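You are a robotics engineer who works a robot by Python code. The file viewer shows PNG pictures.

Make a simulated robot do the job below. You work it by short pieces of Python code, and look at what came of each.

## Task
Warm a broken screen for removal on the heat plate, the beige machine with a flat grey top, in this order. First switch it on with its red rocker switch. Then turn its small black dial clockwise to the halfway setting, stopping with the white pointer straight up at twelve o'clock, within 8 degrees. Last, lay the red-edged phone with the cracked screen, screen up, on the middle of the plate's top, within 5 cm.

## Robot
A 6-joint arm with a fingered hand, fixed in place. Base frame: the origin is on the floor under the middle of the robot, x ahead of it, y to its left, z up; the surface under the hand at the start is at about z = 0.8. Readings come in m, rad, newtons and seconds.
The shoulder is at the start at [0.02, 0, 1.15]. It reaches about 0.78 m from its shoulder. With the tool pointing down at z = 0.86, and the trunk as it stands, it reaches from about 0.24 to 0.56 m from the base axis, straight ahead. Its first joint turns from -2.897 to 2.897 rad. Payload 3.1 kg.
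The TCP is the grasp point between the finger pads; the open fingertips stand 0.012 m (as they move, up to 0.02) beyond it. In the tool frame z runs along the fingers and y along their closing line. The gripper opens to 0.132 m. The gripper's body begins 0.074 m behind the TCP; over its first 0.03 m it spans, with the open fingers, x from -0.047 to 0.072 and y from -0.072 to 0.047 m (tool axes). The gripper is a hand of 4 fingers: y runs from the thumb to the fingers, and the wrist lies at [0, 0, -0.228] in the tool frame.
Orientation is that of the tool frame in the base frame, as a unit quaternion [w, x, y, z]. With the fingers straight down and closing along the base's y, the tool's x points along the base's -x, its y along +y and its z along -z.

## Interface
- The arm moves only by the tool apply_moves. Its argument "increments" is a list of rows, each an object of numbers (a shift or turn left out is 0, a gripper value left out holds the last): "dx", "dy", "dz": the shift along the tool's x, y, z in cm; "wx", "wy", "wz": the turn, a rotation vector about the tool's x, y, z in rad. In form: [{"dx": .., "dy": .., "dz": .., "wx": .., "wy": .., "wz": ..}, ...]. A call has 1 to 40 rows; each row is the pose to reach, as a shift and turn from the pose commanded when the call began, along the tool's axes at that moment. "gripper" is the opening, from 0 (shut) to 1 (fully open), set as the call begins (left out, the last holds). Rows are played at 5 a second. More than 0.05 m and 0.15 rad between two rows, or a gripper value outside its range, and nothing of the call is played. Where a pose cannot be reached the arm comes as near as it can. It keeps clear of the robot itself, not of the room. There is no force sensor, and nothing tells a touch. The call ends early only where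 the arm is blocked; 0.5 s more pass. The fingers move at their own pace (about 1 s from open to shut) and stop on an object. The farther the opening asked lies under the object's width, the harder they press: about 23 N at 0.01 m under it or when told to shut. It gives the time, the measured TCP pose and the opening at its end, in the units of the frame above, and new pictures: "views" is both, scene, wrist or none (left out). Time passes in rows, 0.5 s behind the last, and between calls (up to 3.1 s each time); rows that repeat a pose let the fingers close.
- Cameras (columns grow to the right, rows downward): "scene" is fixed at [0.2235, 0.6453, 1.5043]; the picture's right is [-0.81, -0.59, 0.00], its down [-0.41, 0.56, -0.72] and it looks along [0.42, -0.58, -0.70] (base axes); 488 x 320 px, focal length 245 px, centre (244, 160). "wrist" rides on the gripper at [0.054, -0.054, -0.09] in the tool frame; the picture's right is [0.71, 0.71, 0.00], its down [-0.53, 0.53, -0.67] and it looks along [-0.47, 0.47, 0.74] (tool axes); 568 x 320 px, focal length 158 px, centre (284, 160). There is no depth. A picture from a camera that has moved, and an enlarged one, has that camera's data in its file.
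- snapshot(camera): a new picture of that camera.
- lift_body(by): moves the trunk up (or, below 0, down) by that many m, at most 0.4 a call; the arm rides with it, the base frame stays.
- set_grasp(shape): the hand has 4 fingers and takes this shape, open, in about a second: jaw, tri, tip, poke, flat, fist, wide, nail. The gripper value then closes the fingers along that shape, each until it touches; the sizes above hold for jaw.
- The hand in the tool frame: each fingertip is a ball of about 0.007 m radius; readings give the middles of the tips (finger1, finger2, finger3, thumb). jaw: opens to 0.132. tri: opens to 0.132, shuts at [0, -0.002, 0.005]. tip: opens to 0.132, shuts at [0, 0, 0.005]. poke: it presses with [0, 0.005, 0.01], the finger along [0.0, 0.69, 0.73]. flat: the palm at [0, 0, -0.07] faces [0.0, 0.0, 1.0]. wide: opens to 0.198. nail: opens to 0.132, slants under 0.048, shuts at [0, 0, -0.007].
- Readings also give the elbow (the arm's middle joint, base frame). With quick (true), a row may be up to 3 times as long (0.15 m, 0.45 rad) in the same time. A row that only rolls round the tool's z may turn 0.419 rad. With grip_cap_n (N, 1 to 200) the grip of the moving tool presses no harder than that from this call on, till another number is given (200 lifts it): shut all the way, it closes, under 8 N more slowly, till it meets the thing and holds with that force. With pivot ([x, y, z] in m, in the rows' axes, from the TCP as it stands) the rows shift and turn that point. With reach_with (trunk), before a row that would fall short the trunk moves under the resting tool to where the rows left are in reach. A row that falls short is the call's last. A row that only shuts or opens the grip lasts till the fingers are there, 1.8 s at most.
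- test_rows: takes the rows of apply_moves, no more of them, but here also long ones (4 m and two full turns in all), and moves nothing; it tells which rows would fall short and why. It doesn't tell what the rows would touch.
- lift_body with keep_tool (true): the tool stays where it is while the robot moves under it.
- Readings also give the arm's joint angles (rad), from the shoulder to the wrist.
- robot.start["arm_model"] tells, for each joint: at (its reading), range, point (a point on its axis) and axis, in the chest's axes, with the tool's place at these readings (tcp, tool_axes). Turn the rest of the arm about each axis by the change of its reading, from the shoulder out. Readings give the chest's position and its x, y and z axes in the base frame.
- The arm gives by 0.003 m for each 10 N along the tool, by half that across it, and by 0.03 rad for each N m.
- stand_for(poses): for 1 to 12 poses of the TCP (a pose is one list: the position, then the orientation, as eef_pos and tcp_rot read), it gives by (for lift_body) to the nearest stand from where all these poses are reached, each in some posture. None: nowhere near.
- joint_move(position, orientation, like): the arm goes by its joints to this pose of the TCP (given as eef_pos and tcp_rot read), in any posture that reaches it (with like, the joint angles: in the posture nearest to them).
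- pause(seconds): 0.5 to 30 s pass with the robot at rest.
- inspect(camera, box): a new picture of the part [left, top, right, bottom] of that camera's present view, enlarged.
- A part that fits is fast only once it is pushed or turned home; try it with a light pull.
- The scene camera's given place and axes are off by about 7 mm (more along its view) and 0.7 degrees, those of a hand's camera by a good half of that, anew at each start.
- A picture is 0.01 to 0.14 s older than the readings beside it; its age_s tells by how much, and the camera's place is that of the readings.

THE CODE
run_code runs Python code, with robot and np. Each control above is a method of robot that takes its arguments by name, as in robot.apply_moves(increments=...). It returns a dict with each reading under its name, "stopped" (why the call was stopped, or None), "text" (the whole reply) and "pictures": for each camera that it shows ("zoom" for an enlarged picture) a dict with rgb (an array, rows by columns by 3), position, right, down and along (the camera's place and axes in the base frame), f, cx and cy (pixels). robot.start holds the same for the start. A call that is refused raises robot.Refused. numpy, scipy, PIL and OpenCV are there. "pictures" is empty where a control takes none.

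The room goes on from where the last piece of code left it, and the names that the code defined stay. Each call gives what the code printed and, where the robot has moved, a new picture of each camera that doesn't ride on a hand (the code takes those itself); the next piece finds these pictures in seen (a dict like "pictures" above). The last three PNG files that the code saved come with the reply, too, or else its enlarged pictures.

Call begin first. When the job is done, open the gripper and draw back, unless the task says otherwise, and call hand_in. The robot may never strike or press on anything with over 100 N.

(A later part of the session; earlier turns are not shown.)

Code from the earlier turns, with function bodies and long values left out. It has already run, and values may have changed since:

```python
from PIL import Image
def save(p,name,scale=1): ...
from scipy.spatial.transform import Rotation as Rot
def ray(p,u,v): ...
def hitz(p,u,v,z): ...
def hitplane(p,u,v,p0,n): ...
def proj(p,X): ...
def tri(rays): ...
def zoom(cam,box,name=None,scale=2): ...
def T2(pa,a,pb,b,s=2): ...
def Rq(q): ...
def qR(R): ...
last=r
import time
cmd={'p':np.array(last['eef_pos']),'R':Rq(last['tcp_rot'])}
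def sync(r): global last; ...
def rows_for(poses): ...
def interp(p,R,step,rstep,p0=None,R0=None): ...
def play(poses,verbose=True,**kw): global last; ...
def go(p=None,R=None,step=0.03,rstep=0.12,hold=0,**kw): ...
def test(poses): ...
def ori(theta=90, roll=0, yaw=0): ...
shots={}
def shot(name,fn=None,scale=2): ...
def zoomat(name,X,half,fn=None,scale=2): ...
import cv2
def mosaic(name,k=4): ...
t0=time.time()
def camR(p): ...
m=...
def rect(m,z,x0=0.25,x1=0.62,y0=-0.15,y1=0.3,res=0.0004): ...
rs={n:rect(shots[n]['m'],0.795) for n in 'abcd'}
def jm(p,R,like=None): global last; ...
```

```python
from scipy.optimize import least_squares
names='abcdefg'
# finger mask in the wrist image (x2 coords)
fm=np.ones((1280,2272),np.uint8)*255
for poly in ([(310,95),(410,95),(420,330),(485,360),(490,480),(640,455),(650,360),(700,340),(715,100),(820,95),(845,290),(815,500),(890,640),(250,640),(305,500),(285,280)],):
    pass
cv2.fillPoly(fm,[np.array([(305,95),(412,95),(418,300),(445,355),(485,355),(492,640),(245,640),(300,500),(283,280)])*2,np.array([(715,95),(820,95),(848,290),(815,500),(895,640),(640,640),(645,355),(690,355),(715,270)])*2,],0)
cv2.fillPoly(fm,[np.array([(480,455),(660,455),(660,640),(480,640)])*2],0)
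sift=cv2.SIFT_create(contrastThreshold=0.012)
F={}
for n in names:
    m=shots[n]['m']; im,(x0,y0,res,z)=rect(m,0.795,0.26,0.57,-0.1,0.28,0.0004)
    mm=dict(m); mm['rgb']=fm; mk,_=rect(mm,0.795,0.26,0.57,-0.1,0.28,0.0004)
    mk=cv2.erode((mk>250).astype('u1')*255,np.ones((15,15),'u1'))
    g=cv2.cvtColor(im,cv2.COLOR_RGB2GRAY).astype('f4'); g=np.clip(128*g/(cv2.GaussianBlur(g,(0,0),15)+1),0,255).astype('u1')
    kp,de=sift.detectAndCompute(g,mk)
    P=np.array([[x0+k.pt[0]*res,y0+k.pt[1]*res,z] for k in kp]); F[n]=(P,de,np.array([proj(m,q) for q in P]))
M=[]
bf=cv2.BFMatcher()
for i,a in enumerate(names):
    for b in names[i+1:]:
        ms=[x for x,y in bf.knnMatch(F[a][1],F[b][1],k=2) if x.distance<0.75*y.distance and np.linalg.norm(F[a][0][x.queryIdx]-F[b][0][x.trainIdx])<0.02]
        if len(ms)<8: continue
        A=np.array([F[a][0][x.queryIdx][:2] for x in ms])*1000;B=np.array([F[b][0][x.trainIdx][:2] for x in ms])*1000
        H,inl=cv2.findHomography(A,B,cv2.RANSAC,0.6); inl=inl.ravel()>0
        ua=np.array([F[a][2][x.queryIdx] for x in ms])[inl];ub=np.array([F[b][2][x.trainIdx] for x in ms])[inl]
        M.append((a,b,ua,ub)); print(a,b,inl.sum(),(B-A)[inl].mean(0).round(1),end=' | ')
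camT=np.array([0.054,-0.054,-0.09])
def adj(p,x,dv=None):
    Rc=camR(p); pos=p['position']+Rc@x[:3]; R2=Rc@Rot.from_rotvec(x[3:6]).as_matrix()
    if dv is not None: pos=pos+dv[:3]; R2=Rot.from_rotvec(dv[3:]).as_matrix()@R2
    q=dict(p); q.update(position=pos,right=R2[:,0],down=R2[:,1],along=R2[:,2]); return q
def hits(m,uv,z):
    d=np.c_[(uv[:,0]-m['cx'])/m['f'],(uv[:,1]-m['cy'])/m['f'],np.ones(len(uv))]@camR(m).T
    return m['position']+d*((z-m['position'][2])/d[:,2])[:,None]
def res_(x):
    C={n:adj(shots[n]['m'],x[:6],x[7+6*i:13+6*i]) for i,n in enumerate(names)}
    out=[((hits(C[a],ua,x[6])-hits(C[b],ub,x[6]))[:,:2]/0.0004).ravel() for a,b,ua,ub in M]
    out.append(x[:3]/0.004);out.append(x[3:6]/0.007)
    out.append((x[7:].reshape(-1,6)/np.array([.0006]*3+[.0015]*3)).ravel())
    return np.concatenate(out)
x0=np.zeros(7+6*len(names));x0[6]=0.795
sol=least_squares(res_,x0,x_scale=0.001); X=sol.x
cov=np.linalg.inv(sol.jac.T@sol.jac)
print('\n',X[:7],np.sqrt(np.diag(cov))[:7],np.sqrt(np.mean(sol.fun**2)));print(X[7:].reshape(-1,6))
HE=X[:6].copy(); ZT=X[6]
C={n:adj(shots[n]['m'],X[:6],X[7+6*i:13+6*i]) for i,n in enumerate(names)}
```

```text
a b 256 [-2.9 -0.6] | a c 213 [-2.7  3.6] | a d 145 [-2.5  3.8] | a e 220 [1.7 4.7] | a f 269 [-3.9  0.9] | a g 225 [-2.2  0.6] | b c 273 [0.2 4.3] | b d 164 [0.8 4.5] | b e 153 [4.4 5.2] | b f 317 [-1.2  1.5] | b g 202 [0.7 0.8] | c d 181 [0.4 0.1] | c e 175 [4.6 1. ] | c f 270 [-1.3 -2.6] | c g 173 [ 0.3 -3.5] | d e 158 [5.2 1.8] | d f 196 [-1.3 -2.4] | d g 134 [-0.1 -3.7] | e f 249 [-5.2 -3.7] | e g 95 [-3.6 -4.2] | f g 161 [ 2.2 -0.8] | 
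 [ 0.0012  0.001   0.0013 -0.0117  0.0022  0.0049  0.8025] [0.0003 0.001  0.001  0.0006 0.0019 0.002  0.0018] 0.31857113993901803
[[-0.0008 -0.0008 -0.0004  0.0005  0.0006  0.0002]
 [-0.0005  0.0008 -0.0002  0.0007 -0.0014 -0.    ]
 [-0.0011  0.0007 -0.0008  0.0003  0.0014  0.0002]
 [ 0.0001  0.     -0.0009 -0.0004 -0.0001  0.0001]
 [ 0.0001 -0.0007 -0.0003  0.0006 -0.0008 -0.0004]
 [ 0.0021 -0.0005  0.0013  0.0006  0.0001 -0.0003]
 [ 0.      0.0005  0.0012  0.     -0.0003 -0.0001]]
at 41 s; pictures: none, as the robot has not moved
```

```python
from PIL import ImageDraw
def crop(m,X,half,out=500):
    u,v=proj(m,X); s=out/(2*half)
    A=np.array([[s,0,-(u-half)*s+0.5*s-0.5],[0,s,-(v-half)*s+0.5*s-0.5]])
    im=cv2.warpAffine(m['rgb'],A,(out,out),flags=cv2.INTER_CUBIC)
    q=dict(m); q.update(rgb=im,f=m['f']*s,cx=(m['cx']-(u-half))*s,cy=(m['cy']-(v-half))*s); return q
def gam(im,g=0.6): return (255*(im/255.)**g).astype('u1')
cd={n:crop(C[n],[0.565,0.079,0.832],75) for n in 'abcdfg'}
Image.fromarray(gam(np.vstack([np.hstack([cd[n]['rgb'] for n in 'abc']),np.hstack([cd[n]['rgb'] for n in 'dfg'])]))).save('dial.png')
cs={n:crop(C[n],[0.57,0.02,0.832],60) for n in 'bcdfg'}
Image.fromarray(gam(np.vstack([np.hstack([cs[n]['rgb'] for n in 'bcd']),np.hstack([cs[n]['rgb'] for n in 'fgg'])]))).save('sw.png')
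```

```text
at 41 s; pictures: dial.png, sw.png
```

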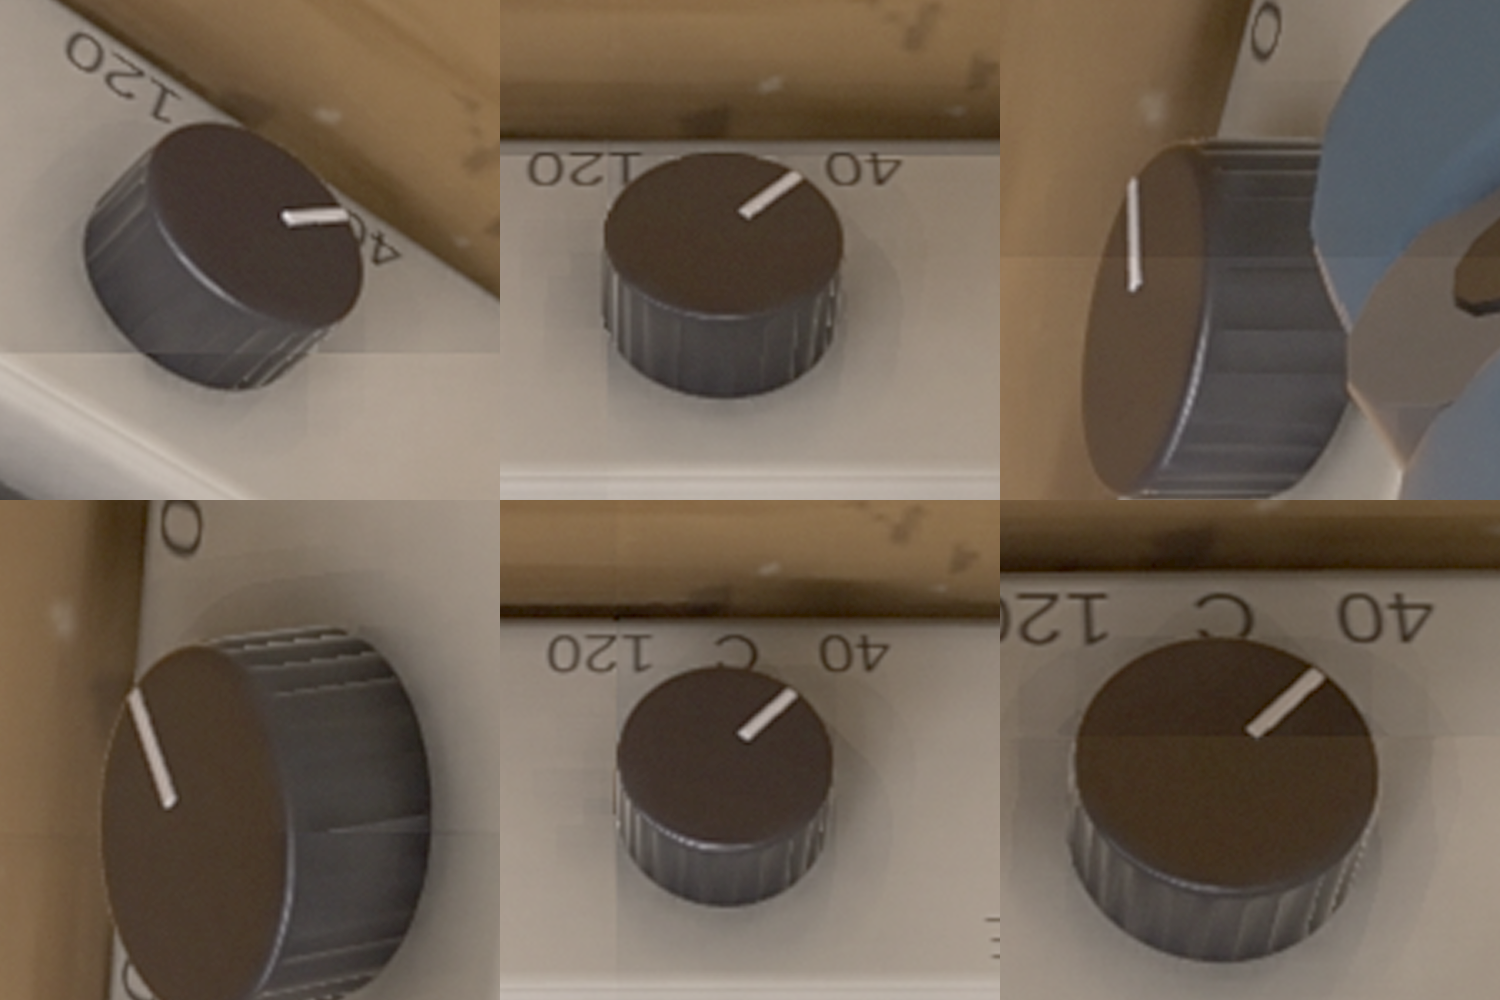

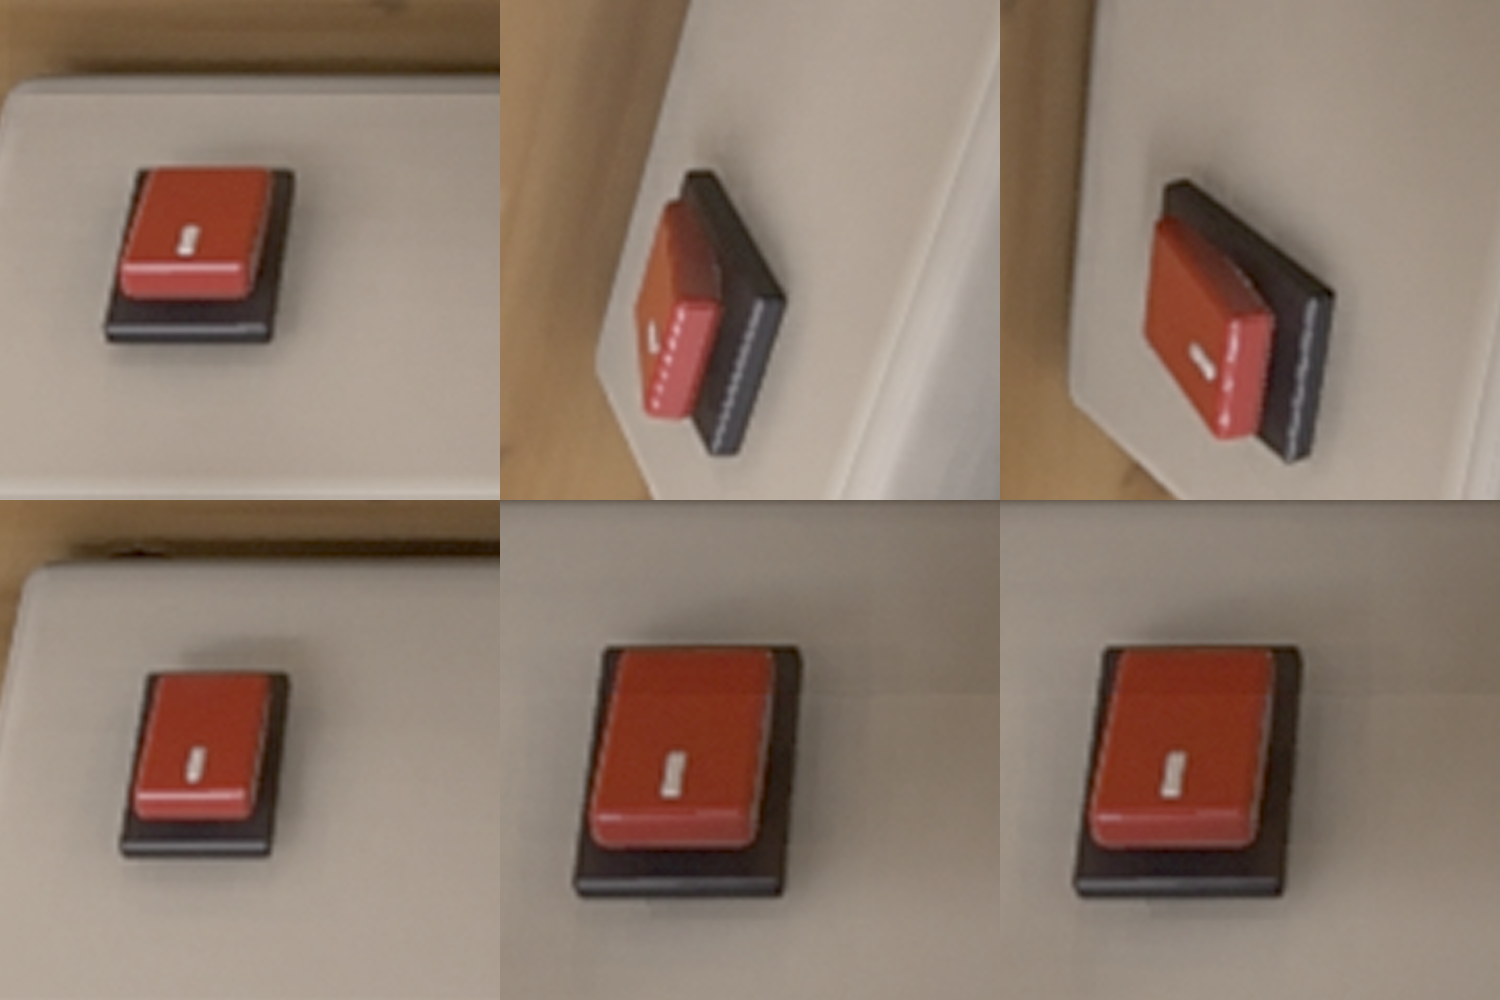

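```python
offd={'a':(0,0),'b':(500,0),'c':(1000,0),'d':(0,500),'f':(500,500),'g':(1000,500)}
offs={'b':(0,0),'c':(500,0),'d':(1000,0),'f':(0,500),'g':(500,500)}
def TT(cc,off,d):
    Xp,e=tri([ray(cc[n],uv[0]-off[n][0],uv[1]-off[n][1]) for n,uv in d.items()]); return Xp,(np.array(e)*1000).round(1)
print('ptr in',TT(cd,offd,{'a':(286,218),'b':(744,213),'c':(1134,288),'d':(171,803),'f':(743,737),'g':(1254,733)}))
print('ptr out',TT(cd,offd,{'a':(346,214),'b':(798,176),'c':(1133,181),'d':(134,692),'f':(793,692),'g':(1320,674)}))
print('0 of 40',TT(cd,offd,{'b':(843,168),'c':(1266,30),'d':(182,526),'f':(835,653),'g':(1359,618)}))
print('0 of 120',TT(cd,offd,{'a':(88,54),'b':(546,168),'f':(564,653)}))
print('I',TT(cs,offs,{'b':(189,240),'c':(653,338),'d':(1203,361),'f':(196,764),'g':(674,775)}))
print('rocker top L',TT(cs,offs,{'b':(246,264),'c':(684,306),'d':(1234,319),'f':(248,792),'g':(752,812)}))
print('rocker top R',TT(cs,offs,{'b':(126,264),'c':(652,411),'d':(1221,433),'f':(140,792),'g':(596,812)}))
print('bezel top L back',TT(cs,offs,{'b':(272,341),'c':(786,299),'d':(1335,293),'f':(271,856),'g':(783,896)}))
print('bezel top R back',TT(cs,offs,{'b':(106,342),'c':(736,453),'d':(1309,457),'f':(122,856),'g':(577,896)}))
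print('bezel bot L front',TT(cs,offs,{'b':(293,171),'c':(686,174),'d':(1165,187),'f':(288,674),'g':(801,648)}))
```

```text
ptr in (array([0.5538, 0.0775, 0.8374]), array([0.1, 0.1, 0. , 0.1, 0.2, 0.2]))
ptr out (array([0.5538, 0.0842, 0.8309]), array([0.1, 0.1, 0. , 0.1, 0.1, 0.1]))
0 of 40 (array([0.5685, 0.0919, 0.8139]), array([0.1, 0.1, 0.1, 0.1, 0.1]))
0 of 120 (array([0.5679, 0.0543, 0.8144]), array([0.2, 0.1, 0.2]))
I (array([0.5606, 0.0163, 0.8398]), array([0., 0., 0., 0., 0.]))
rocker top L (array([0.5607, 0.0219, 0.8431]), array([0.2, 0.5, 0.1, 0.1, 0.4]))
rocker top R (array([0.5611, 0.0109, 0.8426]), array([0.2, 0. , 0.1, 0.1, 0.1]))
bezel top L back (array([0.5676, 0.0239, 0.8461]), array([0.1, 0.1, 0.1, 0.1, 0. ]))
bezel top R back (array([0.5679, 0.0086, 0.8459]), array([0. , 0.2, 0.1, 0. , 0.1]))
bezel bot L front (array([0.5653, 0.0239, 0.8258]), array([0.1, 0.2, 0. , 0.1, 0.2]))
at 41 s; pictures: none, as the robot has not moved
```

```python
def front(m,x,yc=0.075,zc=0.838,half=0.025,res=0.0001):
    a=np.arange(-half,half,res); Y,Z=np.meshgrid(yc-a,zc-a)
    P=np.stack([np.full_like(Y,x),Y,Z],-1)-m['position']
    c=P@camR(m); u=m['cx']+m['f']*c[...,0]/c[...,2]-0.5; v=m['cy']+m['f']*c[...,1]/c[...,2]-0.5
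    return cv2.remap(m['rgb'],u.astype('f4'),v.astype('f4'),cv2.INTER_CUBIC)
ims=[]
for n in 'afg':
    im=gam(front(C[n],0.5543)); cv2.circle(im,(250,250),2,(0,255,0),-1); cv2.circle(im,(250,250),130,(0,255,0),1); ims.append(im)
Image.fromarray(np.hstack(ims)).save('dial.png')
Image.fromarray(np.vstack([gam(front(C[n],0.568,0.11,0.84,0.13,0.0002))[400:900] for n in 'ag'])).save('face.png')
print(robot.start['arm_model'])
```

```text
{'at': [0.43476, 0.3934, 0.0, 1.49278, 0.0, 1.25559, -2.00521], 'range': [[-2.86234, 2.86234], [-1.46608, 2.05949], [0.0, 0.0], [0.03491, 2.56563], [-2.86234, 2.86234], [-2.00713, 2.00713], [-3.00197, 3.00197]], 'point': [[0.019, -0.0003, -0.1504], [0.0188, -0.0004, 0.0007], [0.0474, -0.0137, 0.0769], [0.1422, -0.0578, 0.2417], [0.2263, -0.0969, 0.2469], [0.3848, -0.1704, 0.19], [0.3849, -0.1704, 0.12]], 'axis': [[0.001, 0.0003, -1.0], [0.4211, 0.907, 0.0007], [0.0, 0.0, 0.0], [0.4211, 0.907, 0.0007], [0.8626, -0.4003, -0.3093], [0.4211, 0.907, 0.0006], [0.001, 0.0002, -1.0]], 'slides': [False, False, False, False, False, False, False], 'tcp': [0.3851, -0.1704, -0.0379], 'tool_axes': [[-1.0, 0.0002, -0.001], [0.0002, 1.0, 0.0002], [0.001, 0.0002, -1.0]]}
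at 41 s; pictures: dial.png, face.png
```

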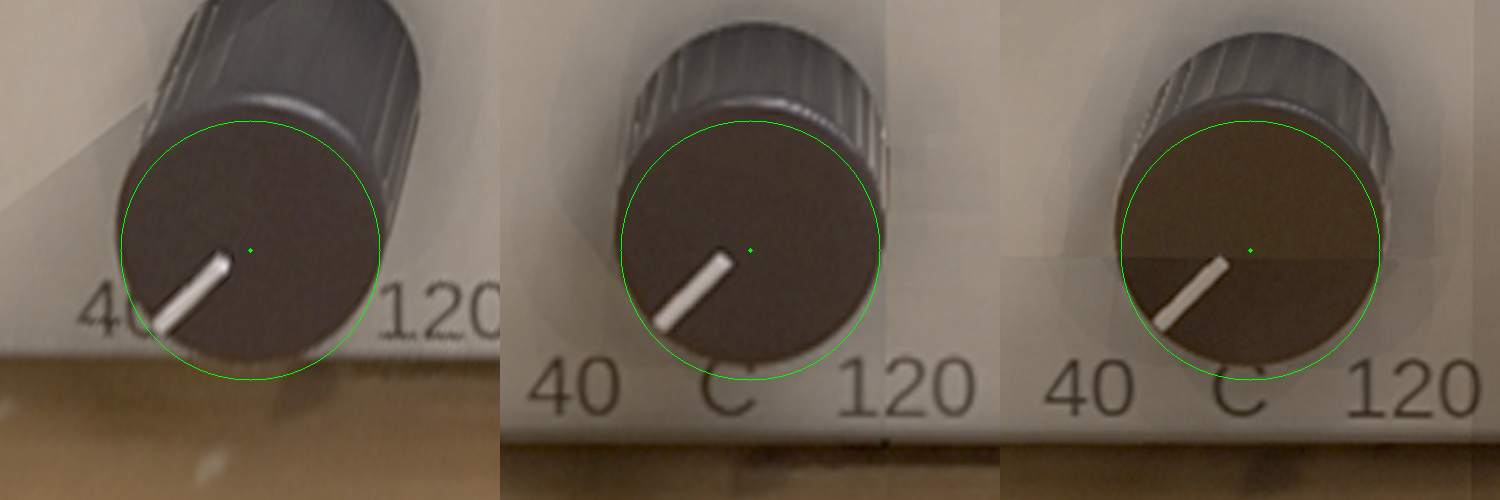

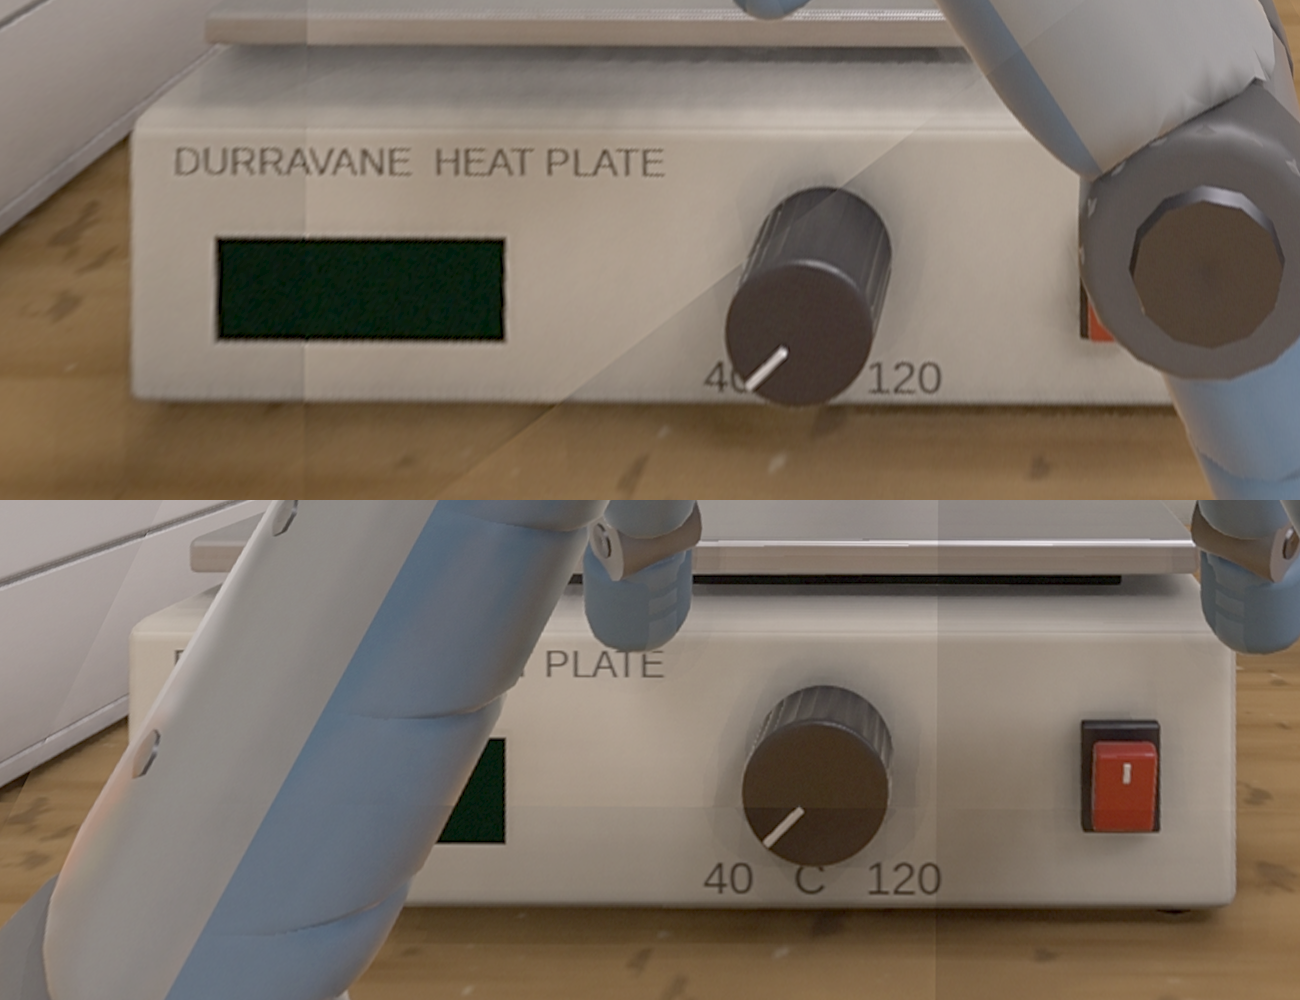

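```python
AM=robot.start['arm_model']
def fk(q,pts=False):
    R=np.eye(3);t=np.zeros(3);P=[]
    for i in range(7):
        pt=np.array(AM['point'][i]); P.append(R@pt+t)
        if i==2: continue
        ax=np.array(AM['axis'][i]);ax/=np.linalg.norm(ax)
        Ri=Rot.from_rotvec(ax*(q[i]-AM['at'][i])).as_matrix()
        t=t+R@(pt-Ri@pt); R=R@Ri
    ch=np.array(last['chest position'])
    out=(R@np.array(AM['tcp'])+t+ch,R@np.array(AM['tool_axes']).T)
    return out+(np.array(P)+ch,) if pts else out
def ik(p,R,q0):
    idx=[0,1,3,4,5,6]
    def f(x):
        q=np.zeros(7);q[idx]=x;pp,RR=fk(q)
        return np.r_[pp-p,0.2*Rot.from_matrix(RR@R.T).as_rotvec()]
    s=least_squares(f,np.array(q0)[idx]); q=np.zeros(7);q[idx]=s.x; return q,np.linalg.norm(s.fun)
print(fk(last['joint angles'])[0],last['eef_pos'])
q0=[0,0.7,0,2,0,-0.4,0]
for p,th,yaw in [([0.50,0.016,0.93],38,0),([0.50,0.016,0.845],38,0),([0.55,0.016,0.843],38,0),([0.555,0.075,0.863],38,8),([0.555,0.095,0.85],38,8),([0.555,0.055,0.85],38,8)]:
    print(p,ik(np.array(p),ori(th,90,yaw),q0))
go([0.47,0.03,0.96],ori(85,90))
r=robot.set_grasp(shape='poke'); last=r
q,_=ik(np.array([0.50,0.016,0.96]),ori(38,90),q0); print(q)
jm([0.50,0.016,0.96],ori(38,90),like=q)
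print(last['text'])
shot('h','w.png')
zoom('scene',[230,100,350,180],'z1.png');
```

```text
[0.4894 0.0508 0.8726] [0.4905, 0.0504, 0.8695]
[0.5, 0.016, 0.93] (array([-0.0497,  0.7545,  0.    ,  2.1819,  0.0611, -0.7015, -0.0161]), np.float64(3.3308442180269184e-15))
[0.5, 0.016, 0.845] (array([-0.0496,  1.0669,  0.    ,  2.0372,  0.0516, -0.8689, -0.0028]), np.float64(4.2471493862804944e-12))
[0.55, 0.016, 0.843] (array([-0.0425,  1.1184,  0.    ,  1.8153,  0.0526, -0.6987, -0.0141]), np.float64(6.74690113137196e-12))
[0.555, 0.075, 0.863] (array([-0.1362,  1.0634,  0.    ,  1.8109, -0.0041, -0.639 ,  0.0013]), np.float64(3.0701998294269538e-12))
[0.555, 0.095, 0.85] (array([-0.1908,  1.1113,  0.    ,  1.7687,  0.0673, -0.6452, -0.0222]), np.float64(4.0816155013458685e-11))
[0.555, 0.055, 0.85] (array([-0.0809,  1.1041,  0.    ,  1.7947, -0.0747, -0.6641,  0.0227]), np.float64(1.5049576725074963e-11))
pos [0.471, 0.03, 0.9605] err mm [ 1.  -0.   0.5] rerr [-0.001 -0.002 -0.004] w 0.1312 J [-0.07, 0.696, 0.0, 1.581, -0.01, 0.771, 0.079]
[-0.0501  0.6455  0.      2.2103  0.0683 -0.621  -0.0247]
jm pos [0.5002, 0.0161, 0.961] err [0.2 0.1 1. ] [-0.003 -0.002  0.002] J [-0.051, 0.637, 0.0, 2.217, 0.065, -0.623, -0.023] None
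t: 46.6
eef_pos: [0.5002, 0.0161, 0.961]
tcp_rot: [0.311, 0.634, 0.636, 0.31]
grip_width: 0.0003
shape: poke
fingertips: [[0.0191, 0.0002, -0.0271], [-0.0002, 0.0188, -0.0276], [-0.0188, 0.0, -0.0271], [-0.0001, -0.0004, 0.0056]]
joint angles: [-0.051, 0.637, 0.0, 2.217, 0.065, -0.623, -0.023]
elbow: [0.2084, 0.0085, 1.3521]
trunk travel left (down, up): [-0.275, 0.111]
chest position: [0.0011, 0.0013, 1.1499]
chest axes: [[1.0, 0.0, -0.001], [0.0, 1.0, -0.0008], [0.001, 0.0008, 1.0]]
at 47 s; pictures: scene, w.png, z1.png
```

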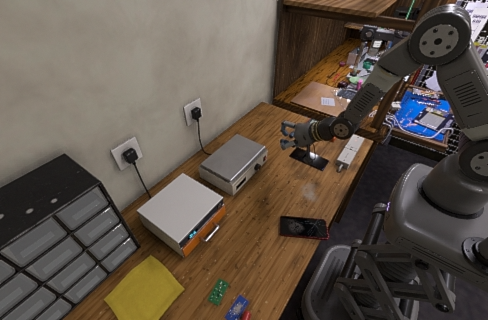

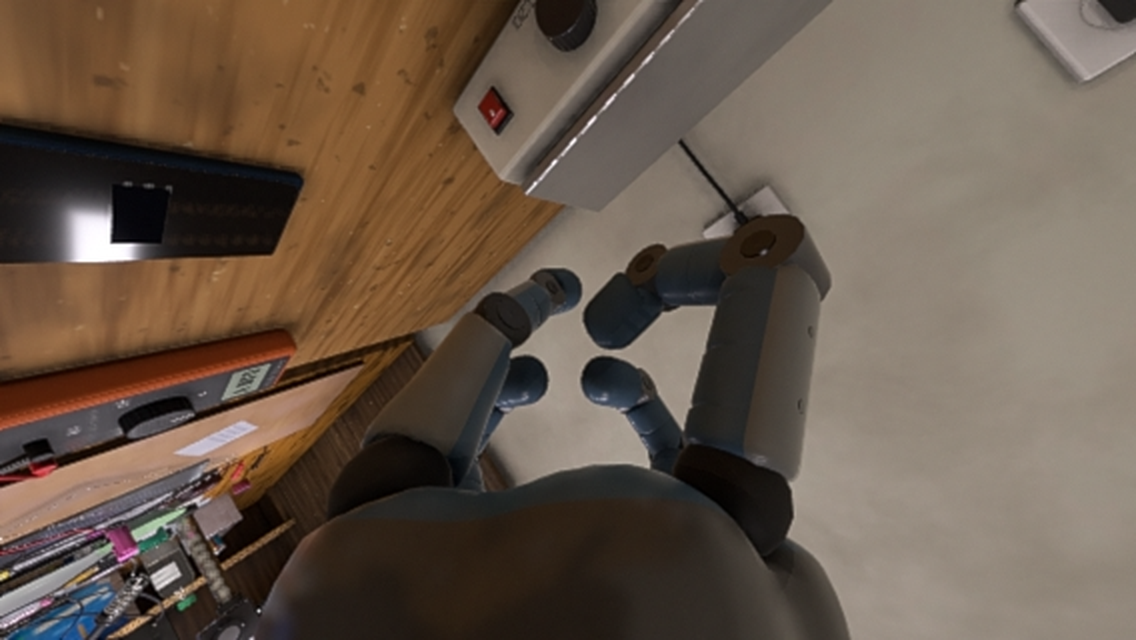

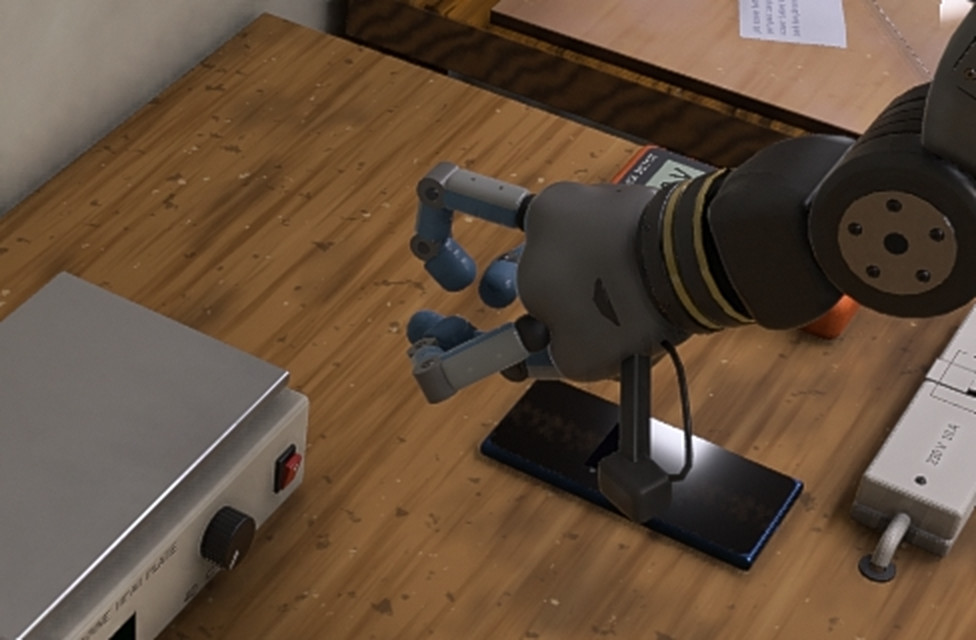

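```python
TIP=np.array([0,0,0.0055])
def tipgo(c,R=None,**kw):
    R=cmd['R'] if R is None else R
    return go(np.array(c)-R@TIP,R,**kw)
def tipnow(i=3): return np.array(last['eef_pos'])+Rq(last['tcp_rot'])@np.array(last['fingertips'][i])
def circ(im,p,Xc,r,col,s=1):
    u,v=proj(p,Xc); d=(np.array(Xc)-p['position'])@p['along']
    cv2.circle(im,(int((u*s-0.5)*16),int((v*s-0.5)*16)),int(r*p['f']/d*s*16),col,1,cv2.LINE_AA,4)
def look(name,Xc,half=28,fn='z1.png',marks=(),g=0.65):
    shot(name); z=adj(zoomat(name,Xc,half),HE)
    im=cv2.resize(gam(z['rgb'],g),None,fx=2,fy=2,interpolation=cv2.INTER_CUBIC)
    for Xm,r,col in marks: circ(im,z,Xm,r,col,2)
    if fn: Image.fromarray(im).save(fn)
    return z
SW=np.array([0.5606,0.0163,0.8398])
tipgo([0.52,0.0163,0.87],step=0.02)
tipgo([0.540,0.0163,0.8403],step=0.008,hold=2)
print(tipnow(),last['fingertips'])
z=look('i',[0.55,0.016,0.84],28,marks=[(tipnow(),0.007,(0,255,0)),(SW,0.0005,(0,255,255))])
zoom('scene',[235,130,315,183],'z2.png');
```

```text
pos [0.5165, 0.0161, 0.8724] err mm [ 0.8 -0.2 -1. ] rerr [0.001 0.001 0.002] w 0.0003 J [-0.047, 0.972, 0.0, 2.035, 0.052, -0.775, -0.009]
pos [0.5354, 0.0163, 0.8435] err mm [-0.3  0.  -0.2] rerr [-0.001 -0.     0.001] w 0.0003 J [-0.045, 1.093, 0.0, 1.89, 0.051, -0.752, -0.01]
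[0.5396 0.0162 0.8397] [[0.0191, 0.0002, -0.0271], [-0.0002, 0.0188, -0.0276], [-0.0188, 0.0, -0.0271], [-0.0001, -0.0004, 0.0056]]
at 50 s; pictures: scene, z1.png, z2.png
```

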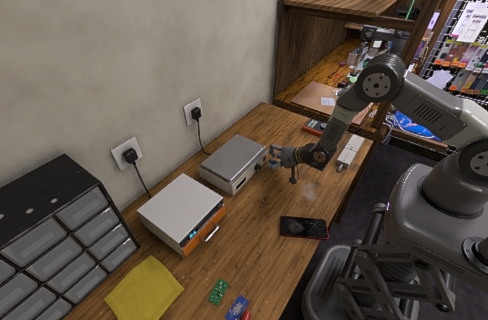

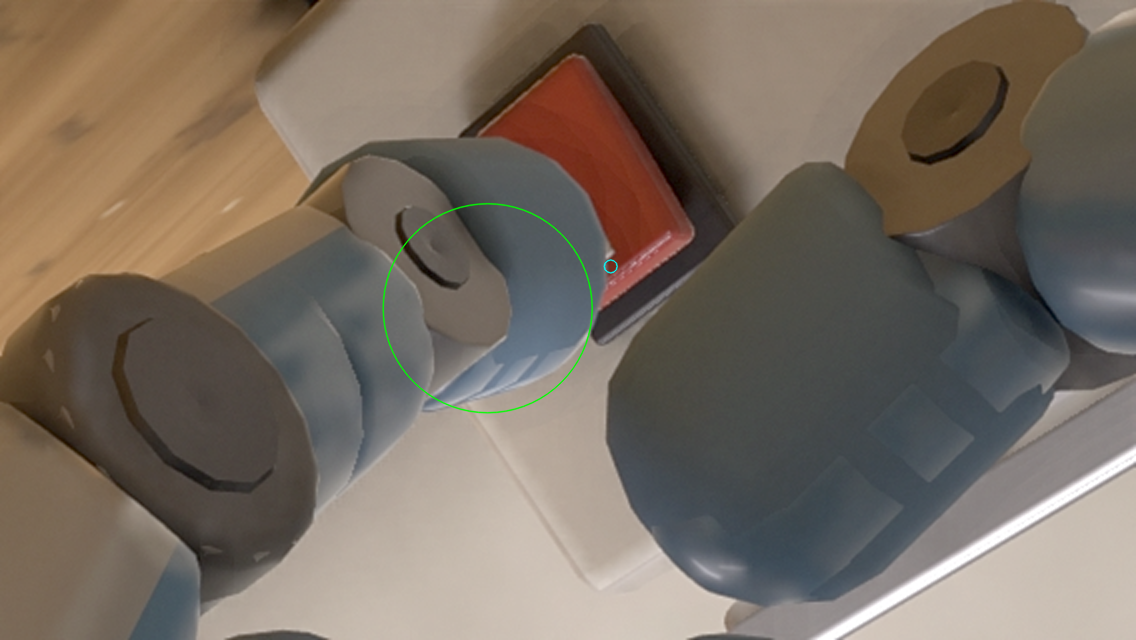

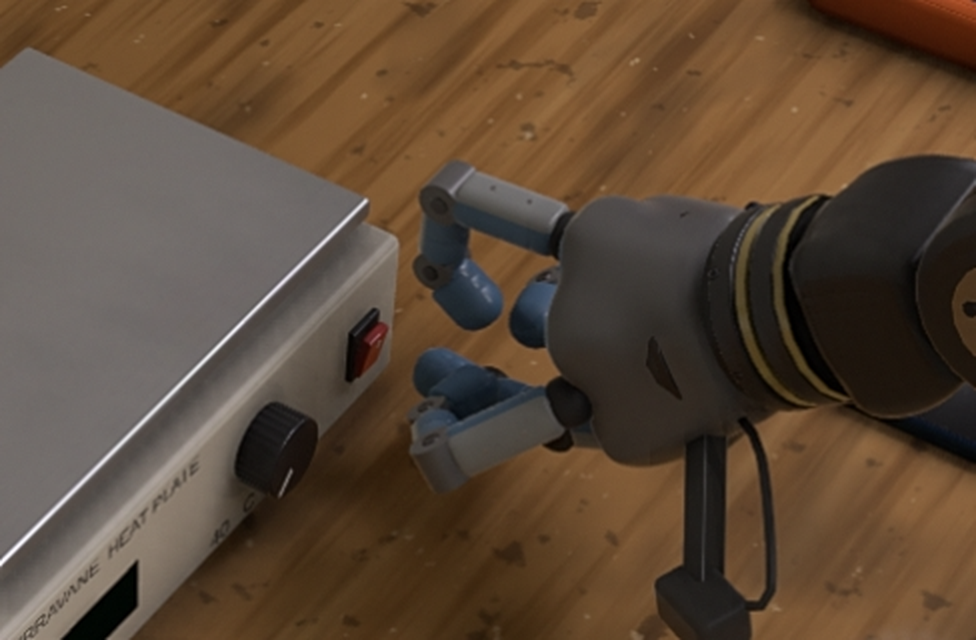

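```python
mosaic('i')
def toolcam(m,x):
    # camera in tool frame (nominal + correction)
    s=np.sqrt(.5); al=np.array([-0.4715,0.4715,0.745]);al/=np.linalg.norm(al); ri=np.array([s,s,0]); dn=np.cross(al,ri)
    q=dict(m); q.update(position=camT.copy(),right=ri,down=dn,along=al); return adj(q,x)
for n in 'abcdefgi':
    s=shots[n]; print(s['R'].T@(s['m']['position']-s['pos']))
ims=[]
for n,tips in [('g',[[0.0731, 0.0001, 0.0053], [0.0003, 0.073, 0.005], [-0.0731, 0.0001, 0.0048], [0.0001, -0.0733, 0.0054]]),('i',last['fingertips'])]:
    row=[]
    for t in tips:
        tc=toolcam(shots[n]['m'],HE); d=(np.array(t)-tc['position'])@tc['along']
        c=crop(tc,t,0.016*tc['f']/d,380); im=gam(c['rgb'],0.55); circ(im,c,t,0.007,(0,255,0))
        c0=crop(toolcam(shots[n]['m'],np.zeros(6)),t,1,380); c0.update(f=c['f'],cx=c['cx'],cy=c['cy']); circ(im,c0,t,0.007,(255,0,0))
        row.append(im)
    ims.append(np.hstack(row))
Image.fromarray(np.vstack(ims)).save('tips.png')
```

```text
[ 0.053  -0.0518 -0.0893]
[ 0.0526 -0.0539 -0.0903]
[ 0.0545 -0.0537 -0.0912]
[ 0.0545 -0.0537 -0.0918]
[ 0.0531 -0.056  -0.0898]
[ 0.0553 -0.0536 -0.0902]
[ 0.0549 -0.0541 -0.0909]
[ 0.0548 -0.0544 -0.0891]
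at 50 s; pictures: tips.png
```

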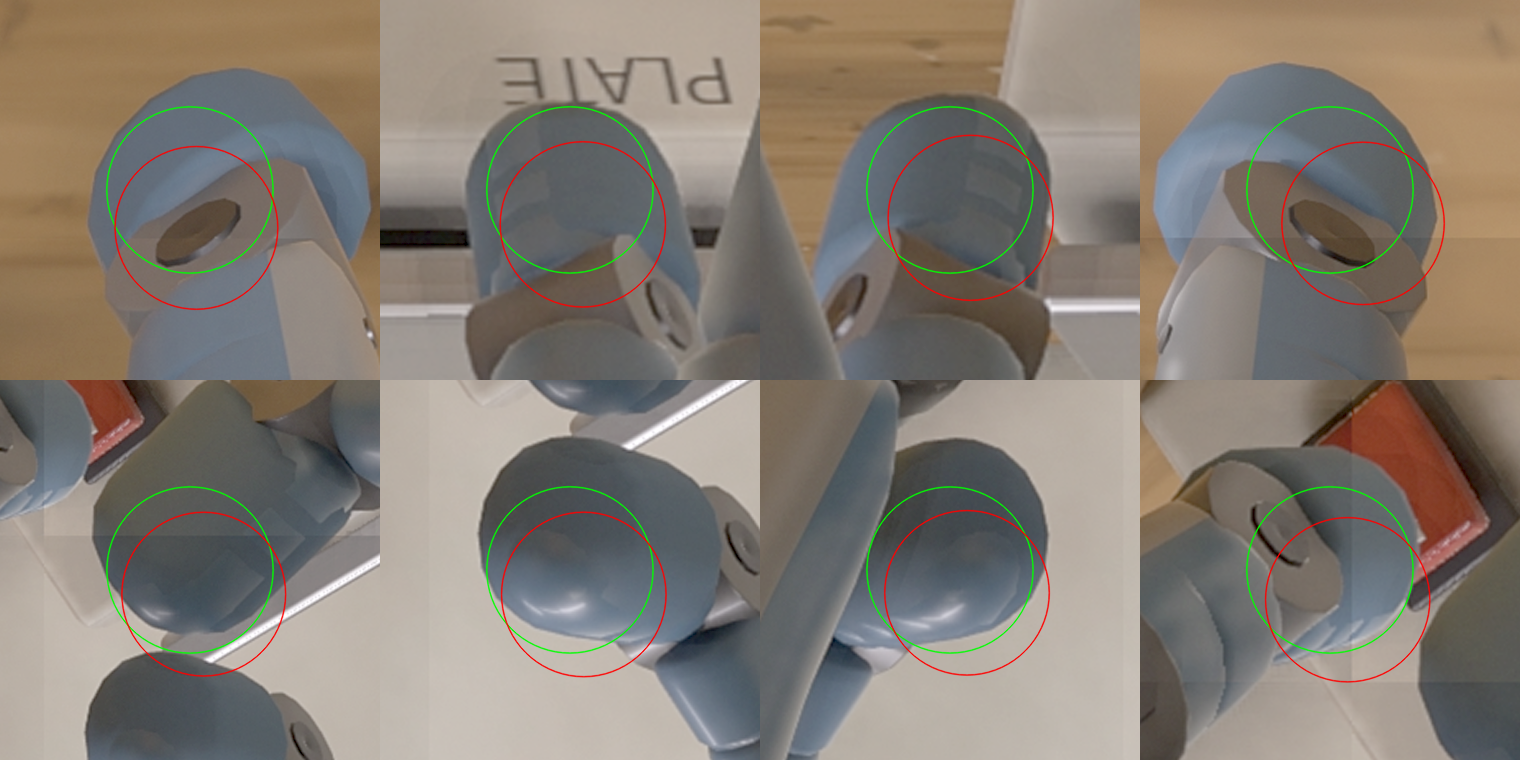

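```python
def feats(n,mask):
    m=adj(shots[n]['m'],HE); im,(x0,y0,res,z)=rect(m,ZT,0.26,0.565,-0.1,0.28,0.0004)
    mm=dict(m); mm['rgb']=mask; mk,_=rect(mm,ZT,0.26,0.565,-0.1,0.28,0.0004)
    mk=cv2.erode((mk>250).astype('u1')*255,np.ones((15,15),'u1'))
    g=cv2.cvtColor(im,cv2.COLOR_RGB2GRAY).astype('f4'); g=np.clip(128*g/(cv2.GaussianBlur(g,(0,0),15)+1),0,255).astype('u1')
    kp,de=sift.detectAndCompute(g,mk)
    P=np.array([[x0+k.pt[0]*res,y0+k.pt[1]*res,z] for k in kp]); return (P,de,np.array([proj(m,q) for q in P]))
fm2=np.ones((1280,2272),np.uint8)*255
cv2.fillPoly(fm2,[np.array([(470,285),(530,255),(640,235),(790,200),(845,280),(815,500),(895,640),(245,640),(325,490),(360,430)])*2],0)
F['i']=feats('i',fm2)
for a in 'abcdefg':
    b='i'
    ms=[x for x,y in bf.knnMatch(F[a][1],F[b][1],k=2) if x.distance<0.8*y.distance and np.linalg.norm(F[a][0][x.queryIdx]-F[b][0][x.trainIdx])<0.02]
    if len(ms)<8: continue
    A=np.array([F[a][0][x.queryIdx][:2] for x in ms])*1000;B=np.array([F[b][0][x.trainIdx][:2] for x in ms])*1000
    H,inl=cv2.findHomography(A,B,cv2.RANSAC,0.6); inl=inl.ravel()>0
    if inl.sum()<10: continue
    M.append((a,b,np.array([F[a][2][x.queryIdx] for x in ms])[inl],np.array([F[b][2][x.trainIdx] for x in ms])[inl])); print(a,inl.sum(),end=' | ')
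names='abcdefgi'
tipsP=np.array([[0.0191, 0.0002, -0.0271], [-0.0002, 0.0188, -0.0276], [-0.0188, 0.0, -0.0271],[0.0003, 0.073, 0.005], [-0.0731, 0.0001, 0.0048]])
tc=toolcam(shots['i']['m'],HE)
dep=(tipsP-tc['position'])@tc['along']
tipsUV=np.array([proj(tc,t) for t in tipsP])+np.c_[np.zeros(5),-np.array([.0017,.0015,.0015,.001,.001])*tc['f']/dep]
def res2(x):
    tc=toolcam(shots['i']['m'],x[:6])
    e=(np.array([proj(tc,t) for t in tipsP])-tipsUV)*(dep/tc['f'])[:,None]/0.001
    return np.r_[res_(x),e.ravel()]
x0=np.r_[X,np.zeros(6)][:7+6*len(names)]
for fn in (res_,res2):
    sol=least_squares(fn,x0,x_scale=0.001); cov=np.linalg.inv(sol.jac.T@sol.jac)
    print('\n',sol.x[:7],np.sqrt(np.diag(cov))[:7],np.sqrt(np.mean(sol.fun**2)))
X2=sol.x; print(X2[7:].reshape(-1,6))
Cold=C; C={n:adj(shots[n]['m'],X2[:6],X2[7+6*i:13+6*i]) for i,n in enumerate(names)}
def remap(P,ns='abdfg'): return tri([ray(C[n],*proj(Cold[n],P)) for n in ns])[0]
print('SW',remap(SW,'bcdfg'),'dial',remap([0.5543,0.075,0.8398]),'face',remap([0.568,0.075,0.82]))
```

```text
a 54 | b 82 | c 86 | d 87 | e 34 | f 78 | g 60 | 
 [ 0.0011  0.0009  0.0006 -0.0117  0.0037  0.0033  0.8006] [0.0003 0.0006 0.0006 0.0006 0.0013 0.0012 0.001 ] 0.32684990807418335

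 [ 0.0011  0.0016  0.0002 -0.0118  0.0033  0.0036  0.8017] [0.0003 0.0003 0.0005 0.0006 0.0012 0.0012 0.0008] 0.32739418582951385
[[-0.0007 -0.0011 -0.0005  0.0004  0.0008  0.0003]
 [-0.0006  0.0006 -0.0004  0.0007 -0.0012  0.    ]
 [-0.0009  0.001  -0.0009  0.0005  0.0013  0.0003]
 [ 0.0007  0.0002 -0.0012  0.0005 -0.0002  0.0004]
 [ 0.0002 -0.0004 -0.0002  0.0006 -0.001  -0.0003]
 [ 0.0015 -0.0008  0.001   0.0006  0.0003 -0.0002]
 [ 0.0003  0.0003  0.0005  0.0004 -0.0001  0.0001]
 [-0.0004  0.0002  0.0017 -0.0008 -0.0005 -0.0011]]
SW [0.5617 0.016  0.8394] dial [0.5552 0.0752 0.8394] face [0.5691 0.0752 0.8194]
at 50 s; pictures: none, as the robot has not moved
```

```python
HE=X2[:6].copy(); ZT=X2[6]
SW=np.array([0.5617,0.016,0.8394]); DC=np.array([0.5552,0.0752,0.8394])
ims=[]
for x in (0.552,0.555,0.5575):
    tipgo([x,0.016,0.8410],step=0.003,hold=1); print(tipnow(),last['fingertips'][3])
    z=look('t',[0.555,0.016,0.84],28,fn=None); s=zoom('scene',[225,140,290,195])
    ims.append(np.hstack([gam(z['rgb']),s['rgb']]))
Image.fromarray(np.vstack(ims)).save('z1.png')
```

```text
pos [0.548, 0.0154, 0.8447] err mm [ 0.3 -0.6  0.3] rerr [-0.001 -0.     0.001] w 0.0003 J [-0.042, 1.103, 0.0, 1.838, 0.049, -0.709, -0.012]
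[0.5522 0.0153 0.8409] [-0.0001, -0.0004, 0.0056]
pos [0.5505, 0.0165, 0.8449] err mm [-0.2  0.5  0.5] rerr [-0.001 -0.     0.001] w 0.0003 J [-0.042, 1.105, 0.0, 1.827, 0.051, -0.702, -0.014]
[0.5547 0.0164 0.8411] [-0.0001, -0.0004, 0.0056]
pos [0.5515, 0.0154, 0.8433] err mm [-1.7 -0.6 -1.1] rerr [-0.003 -0.     0.   ] w 0.0003 J [-0.044, 1.108, 0.0, 1.817, 0.052, -0.693, -0.014]
[0.5557 0.0153 0.8395] [-0.0001, -0.0004, 0.0056]
at 52 s; pictures: scene, z1.png
```

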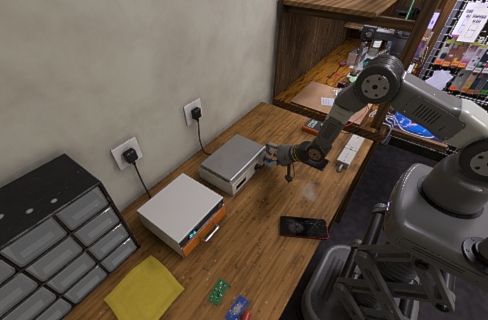

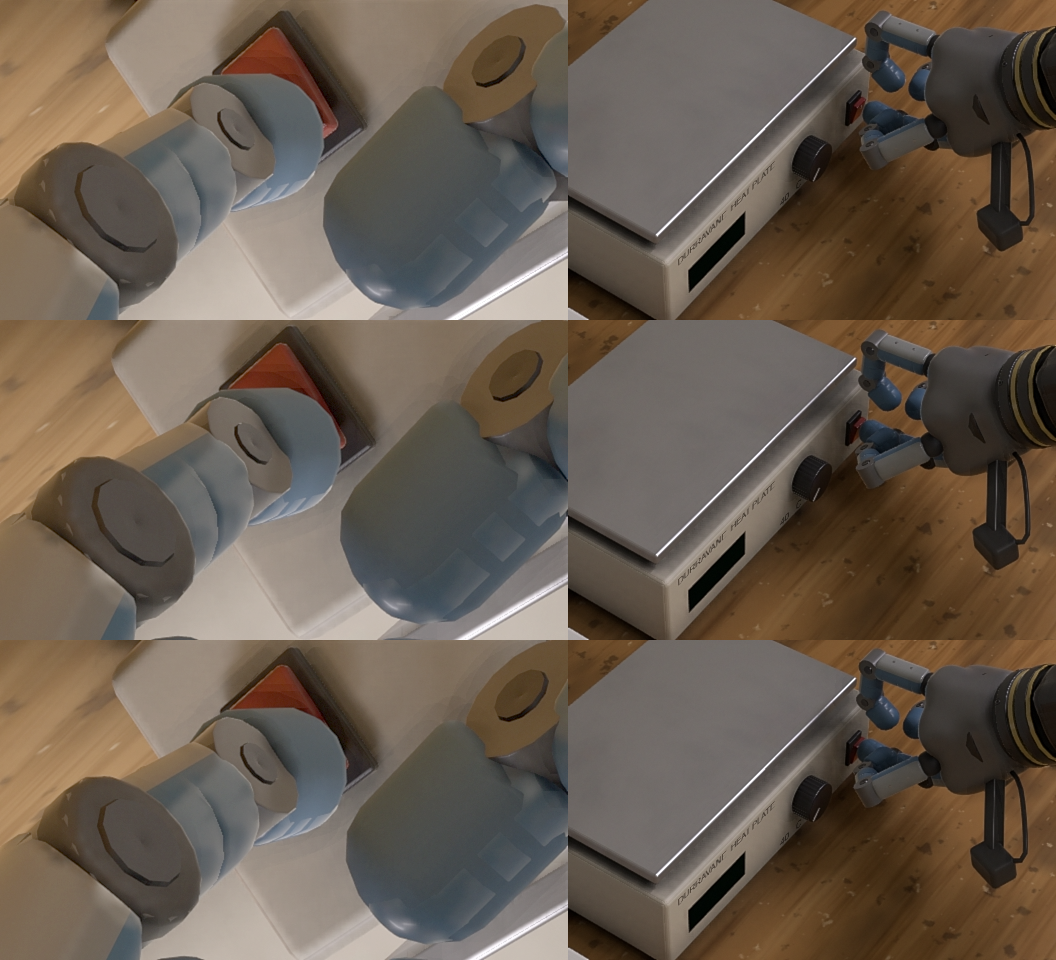

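```python
def lit(s):
    a=s['rgb'][200:305,115:182].astype(int); return int(((a.max(2)>170)|(a.max(2)-a.min(2)>70)).sum())
print(lit(s)); l0=lit(s)
ims=[]
for x in (0.559,0.5605):
    tipgo([x,0.016,0.8412],step=0.003,hold=1); print(tipnow(),last['fingertips'][3])
    z=look('t',[0.555,0.016,0.84],28,fn=None); s=zoom('scene',[225,140,290,195])
    ims.append(np.hstack([gam(z['rgb']),s['rgb']])); print(lit(s))
    if lit(s)>l0+15: break
Image.fromarray(np.vstack(ims)).save('z1.png')
```

```text
38
pos [0.5535, 0.0165, 0.8452] err mm [-1.2  0.5  0.6] rerr [-0.003  0.002  0.002] w 0.0003 J [-0.044, 1.108, 0.0, 1.813, 0.051, -0.686, -0.014]
[0.5566 0.0163 0.842 ] [-0.0002, -0.0006, 0.0044]
42
pos [0.5536, 0.0163, 0.8451] err mm [-2.6  0.3  0.5] rerr [-0.003  0.002  0.002] w 0.0003 J [-0.044, 1.11, 0.0, 1.806, 0.052, -0.682, -0.016]
[0.5567 0.0161 0.8419] [-0.0002, -0.0006, 0.0044]
440
at 54 s; pictures: scene, z1.png
```

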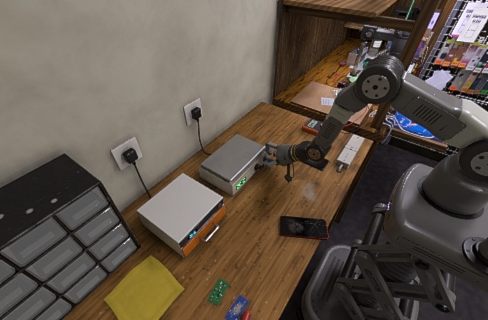

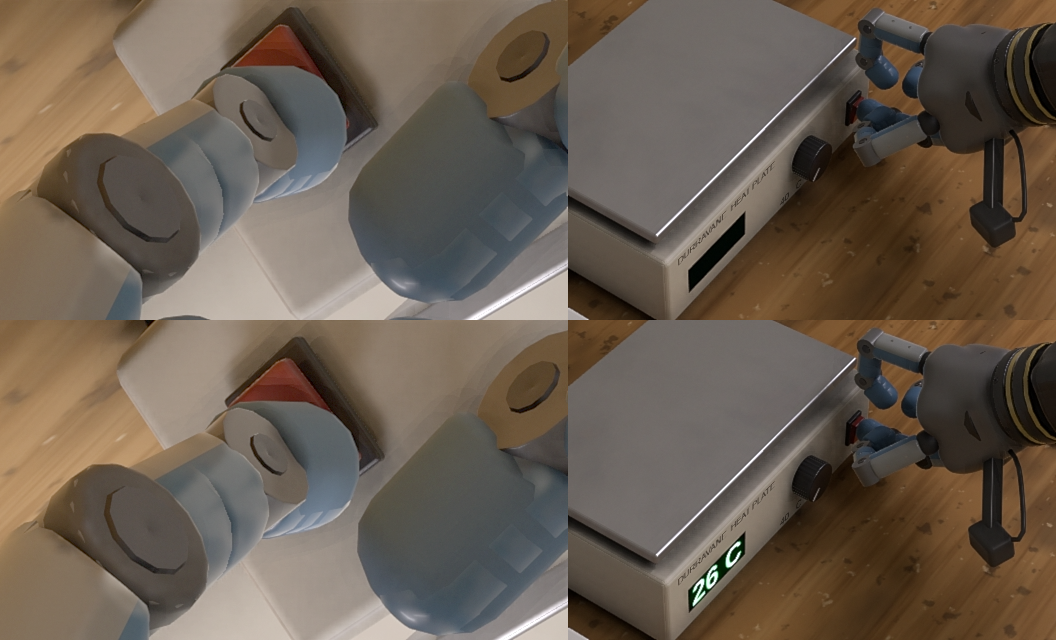

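```python
tipgo([0.535,0.016,0.8412],step=0.006)
tipgo([0.525,0.045,0.86],ori(41,90),step=0.012,hold=1)
z=look('t',[0.56,0.016,0.838],25,fn='z2.png')
def dpt(al,rad,x=0.5595): # al: clockwise from 12 o'clock seen from the front
    a=np.radians(al); return np.array([x,DC[1]-rad*np.sin(a),DC[2]+rad*np.cos(a)])
tipgo(dpt(-40,0.028,0.53),step=0.012)
tipgo(dpt(-40,0.028,0.548),step=0.006,hold=1)
print(tipnow(),last['fingertips'][3])
z=look('t',DC+[0,0.003,0.008],36,marks=[(tipnow(),0.007,(0,255,0)),(DC,0.0005,(0,255,255))])
zoom('scene',[225,135,300,190],'z3.png');
```

```text
pos [0.5294, 0.0166, 0.8444] err mm [-1.3  0.6 -0.2] rerr [-0.001 -0.     0.001] w 0.0003 J [-0.047, 1.086, 0.0, 1.915, 0.051, -0.77, -0.009]
pos [0.5208, 0.0445, 0.8646] err mm [-0.  -0.5  1. ] rerr [-0.001  0.001  0.001] w 0.0003 J [-0.134, 0.986, 0.0, 1.972, 0.159, -0.677, -0.037]
pos [0.5248, 0.0934, 0.8642] err mm [-1.   0.2 -0.3] rerr [ 0.    -0.004  0.003] w 0.0003 J [-0.271, 1.0, 0.0, 1.909, 0.344, -0.637, -0.103]
pos [0.5445, 0.0923, 0.865] err mm [ 0.7 -0.9  0.5] rerr [ 0.    -0.004  0.003] w 0.0003 J [-0.257, 1.023, 0.0, 1.824, 0.356, -0.576, -0.133]
[0.5482 0.0923 0.8616] [0.0, -0.0002, 0.005]
at 59 s; pictures: scene, z2.png, z1.png, z3.png
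```

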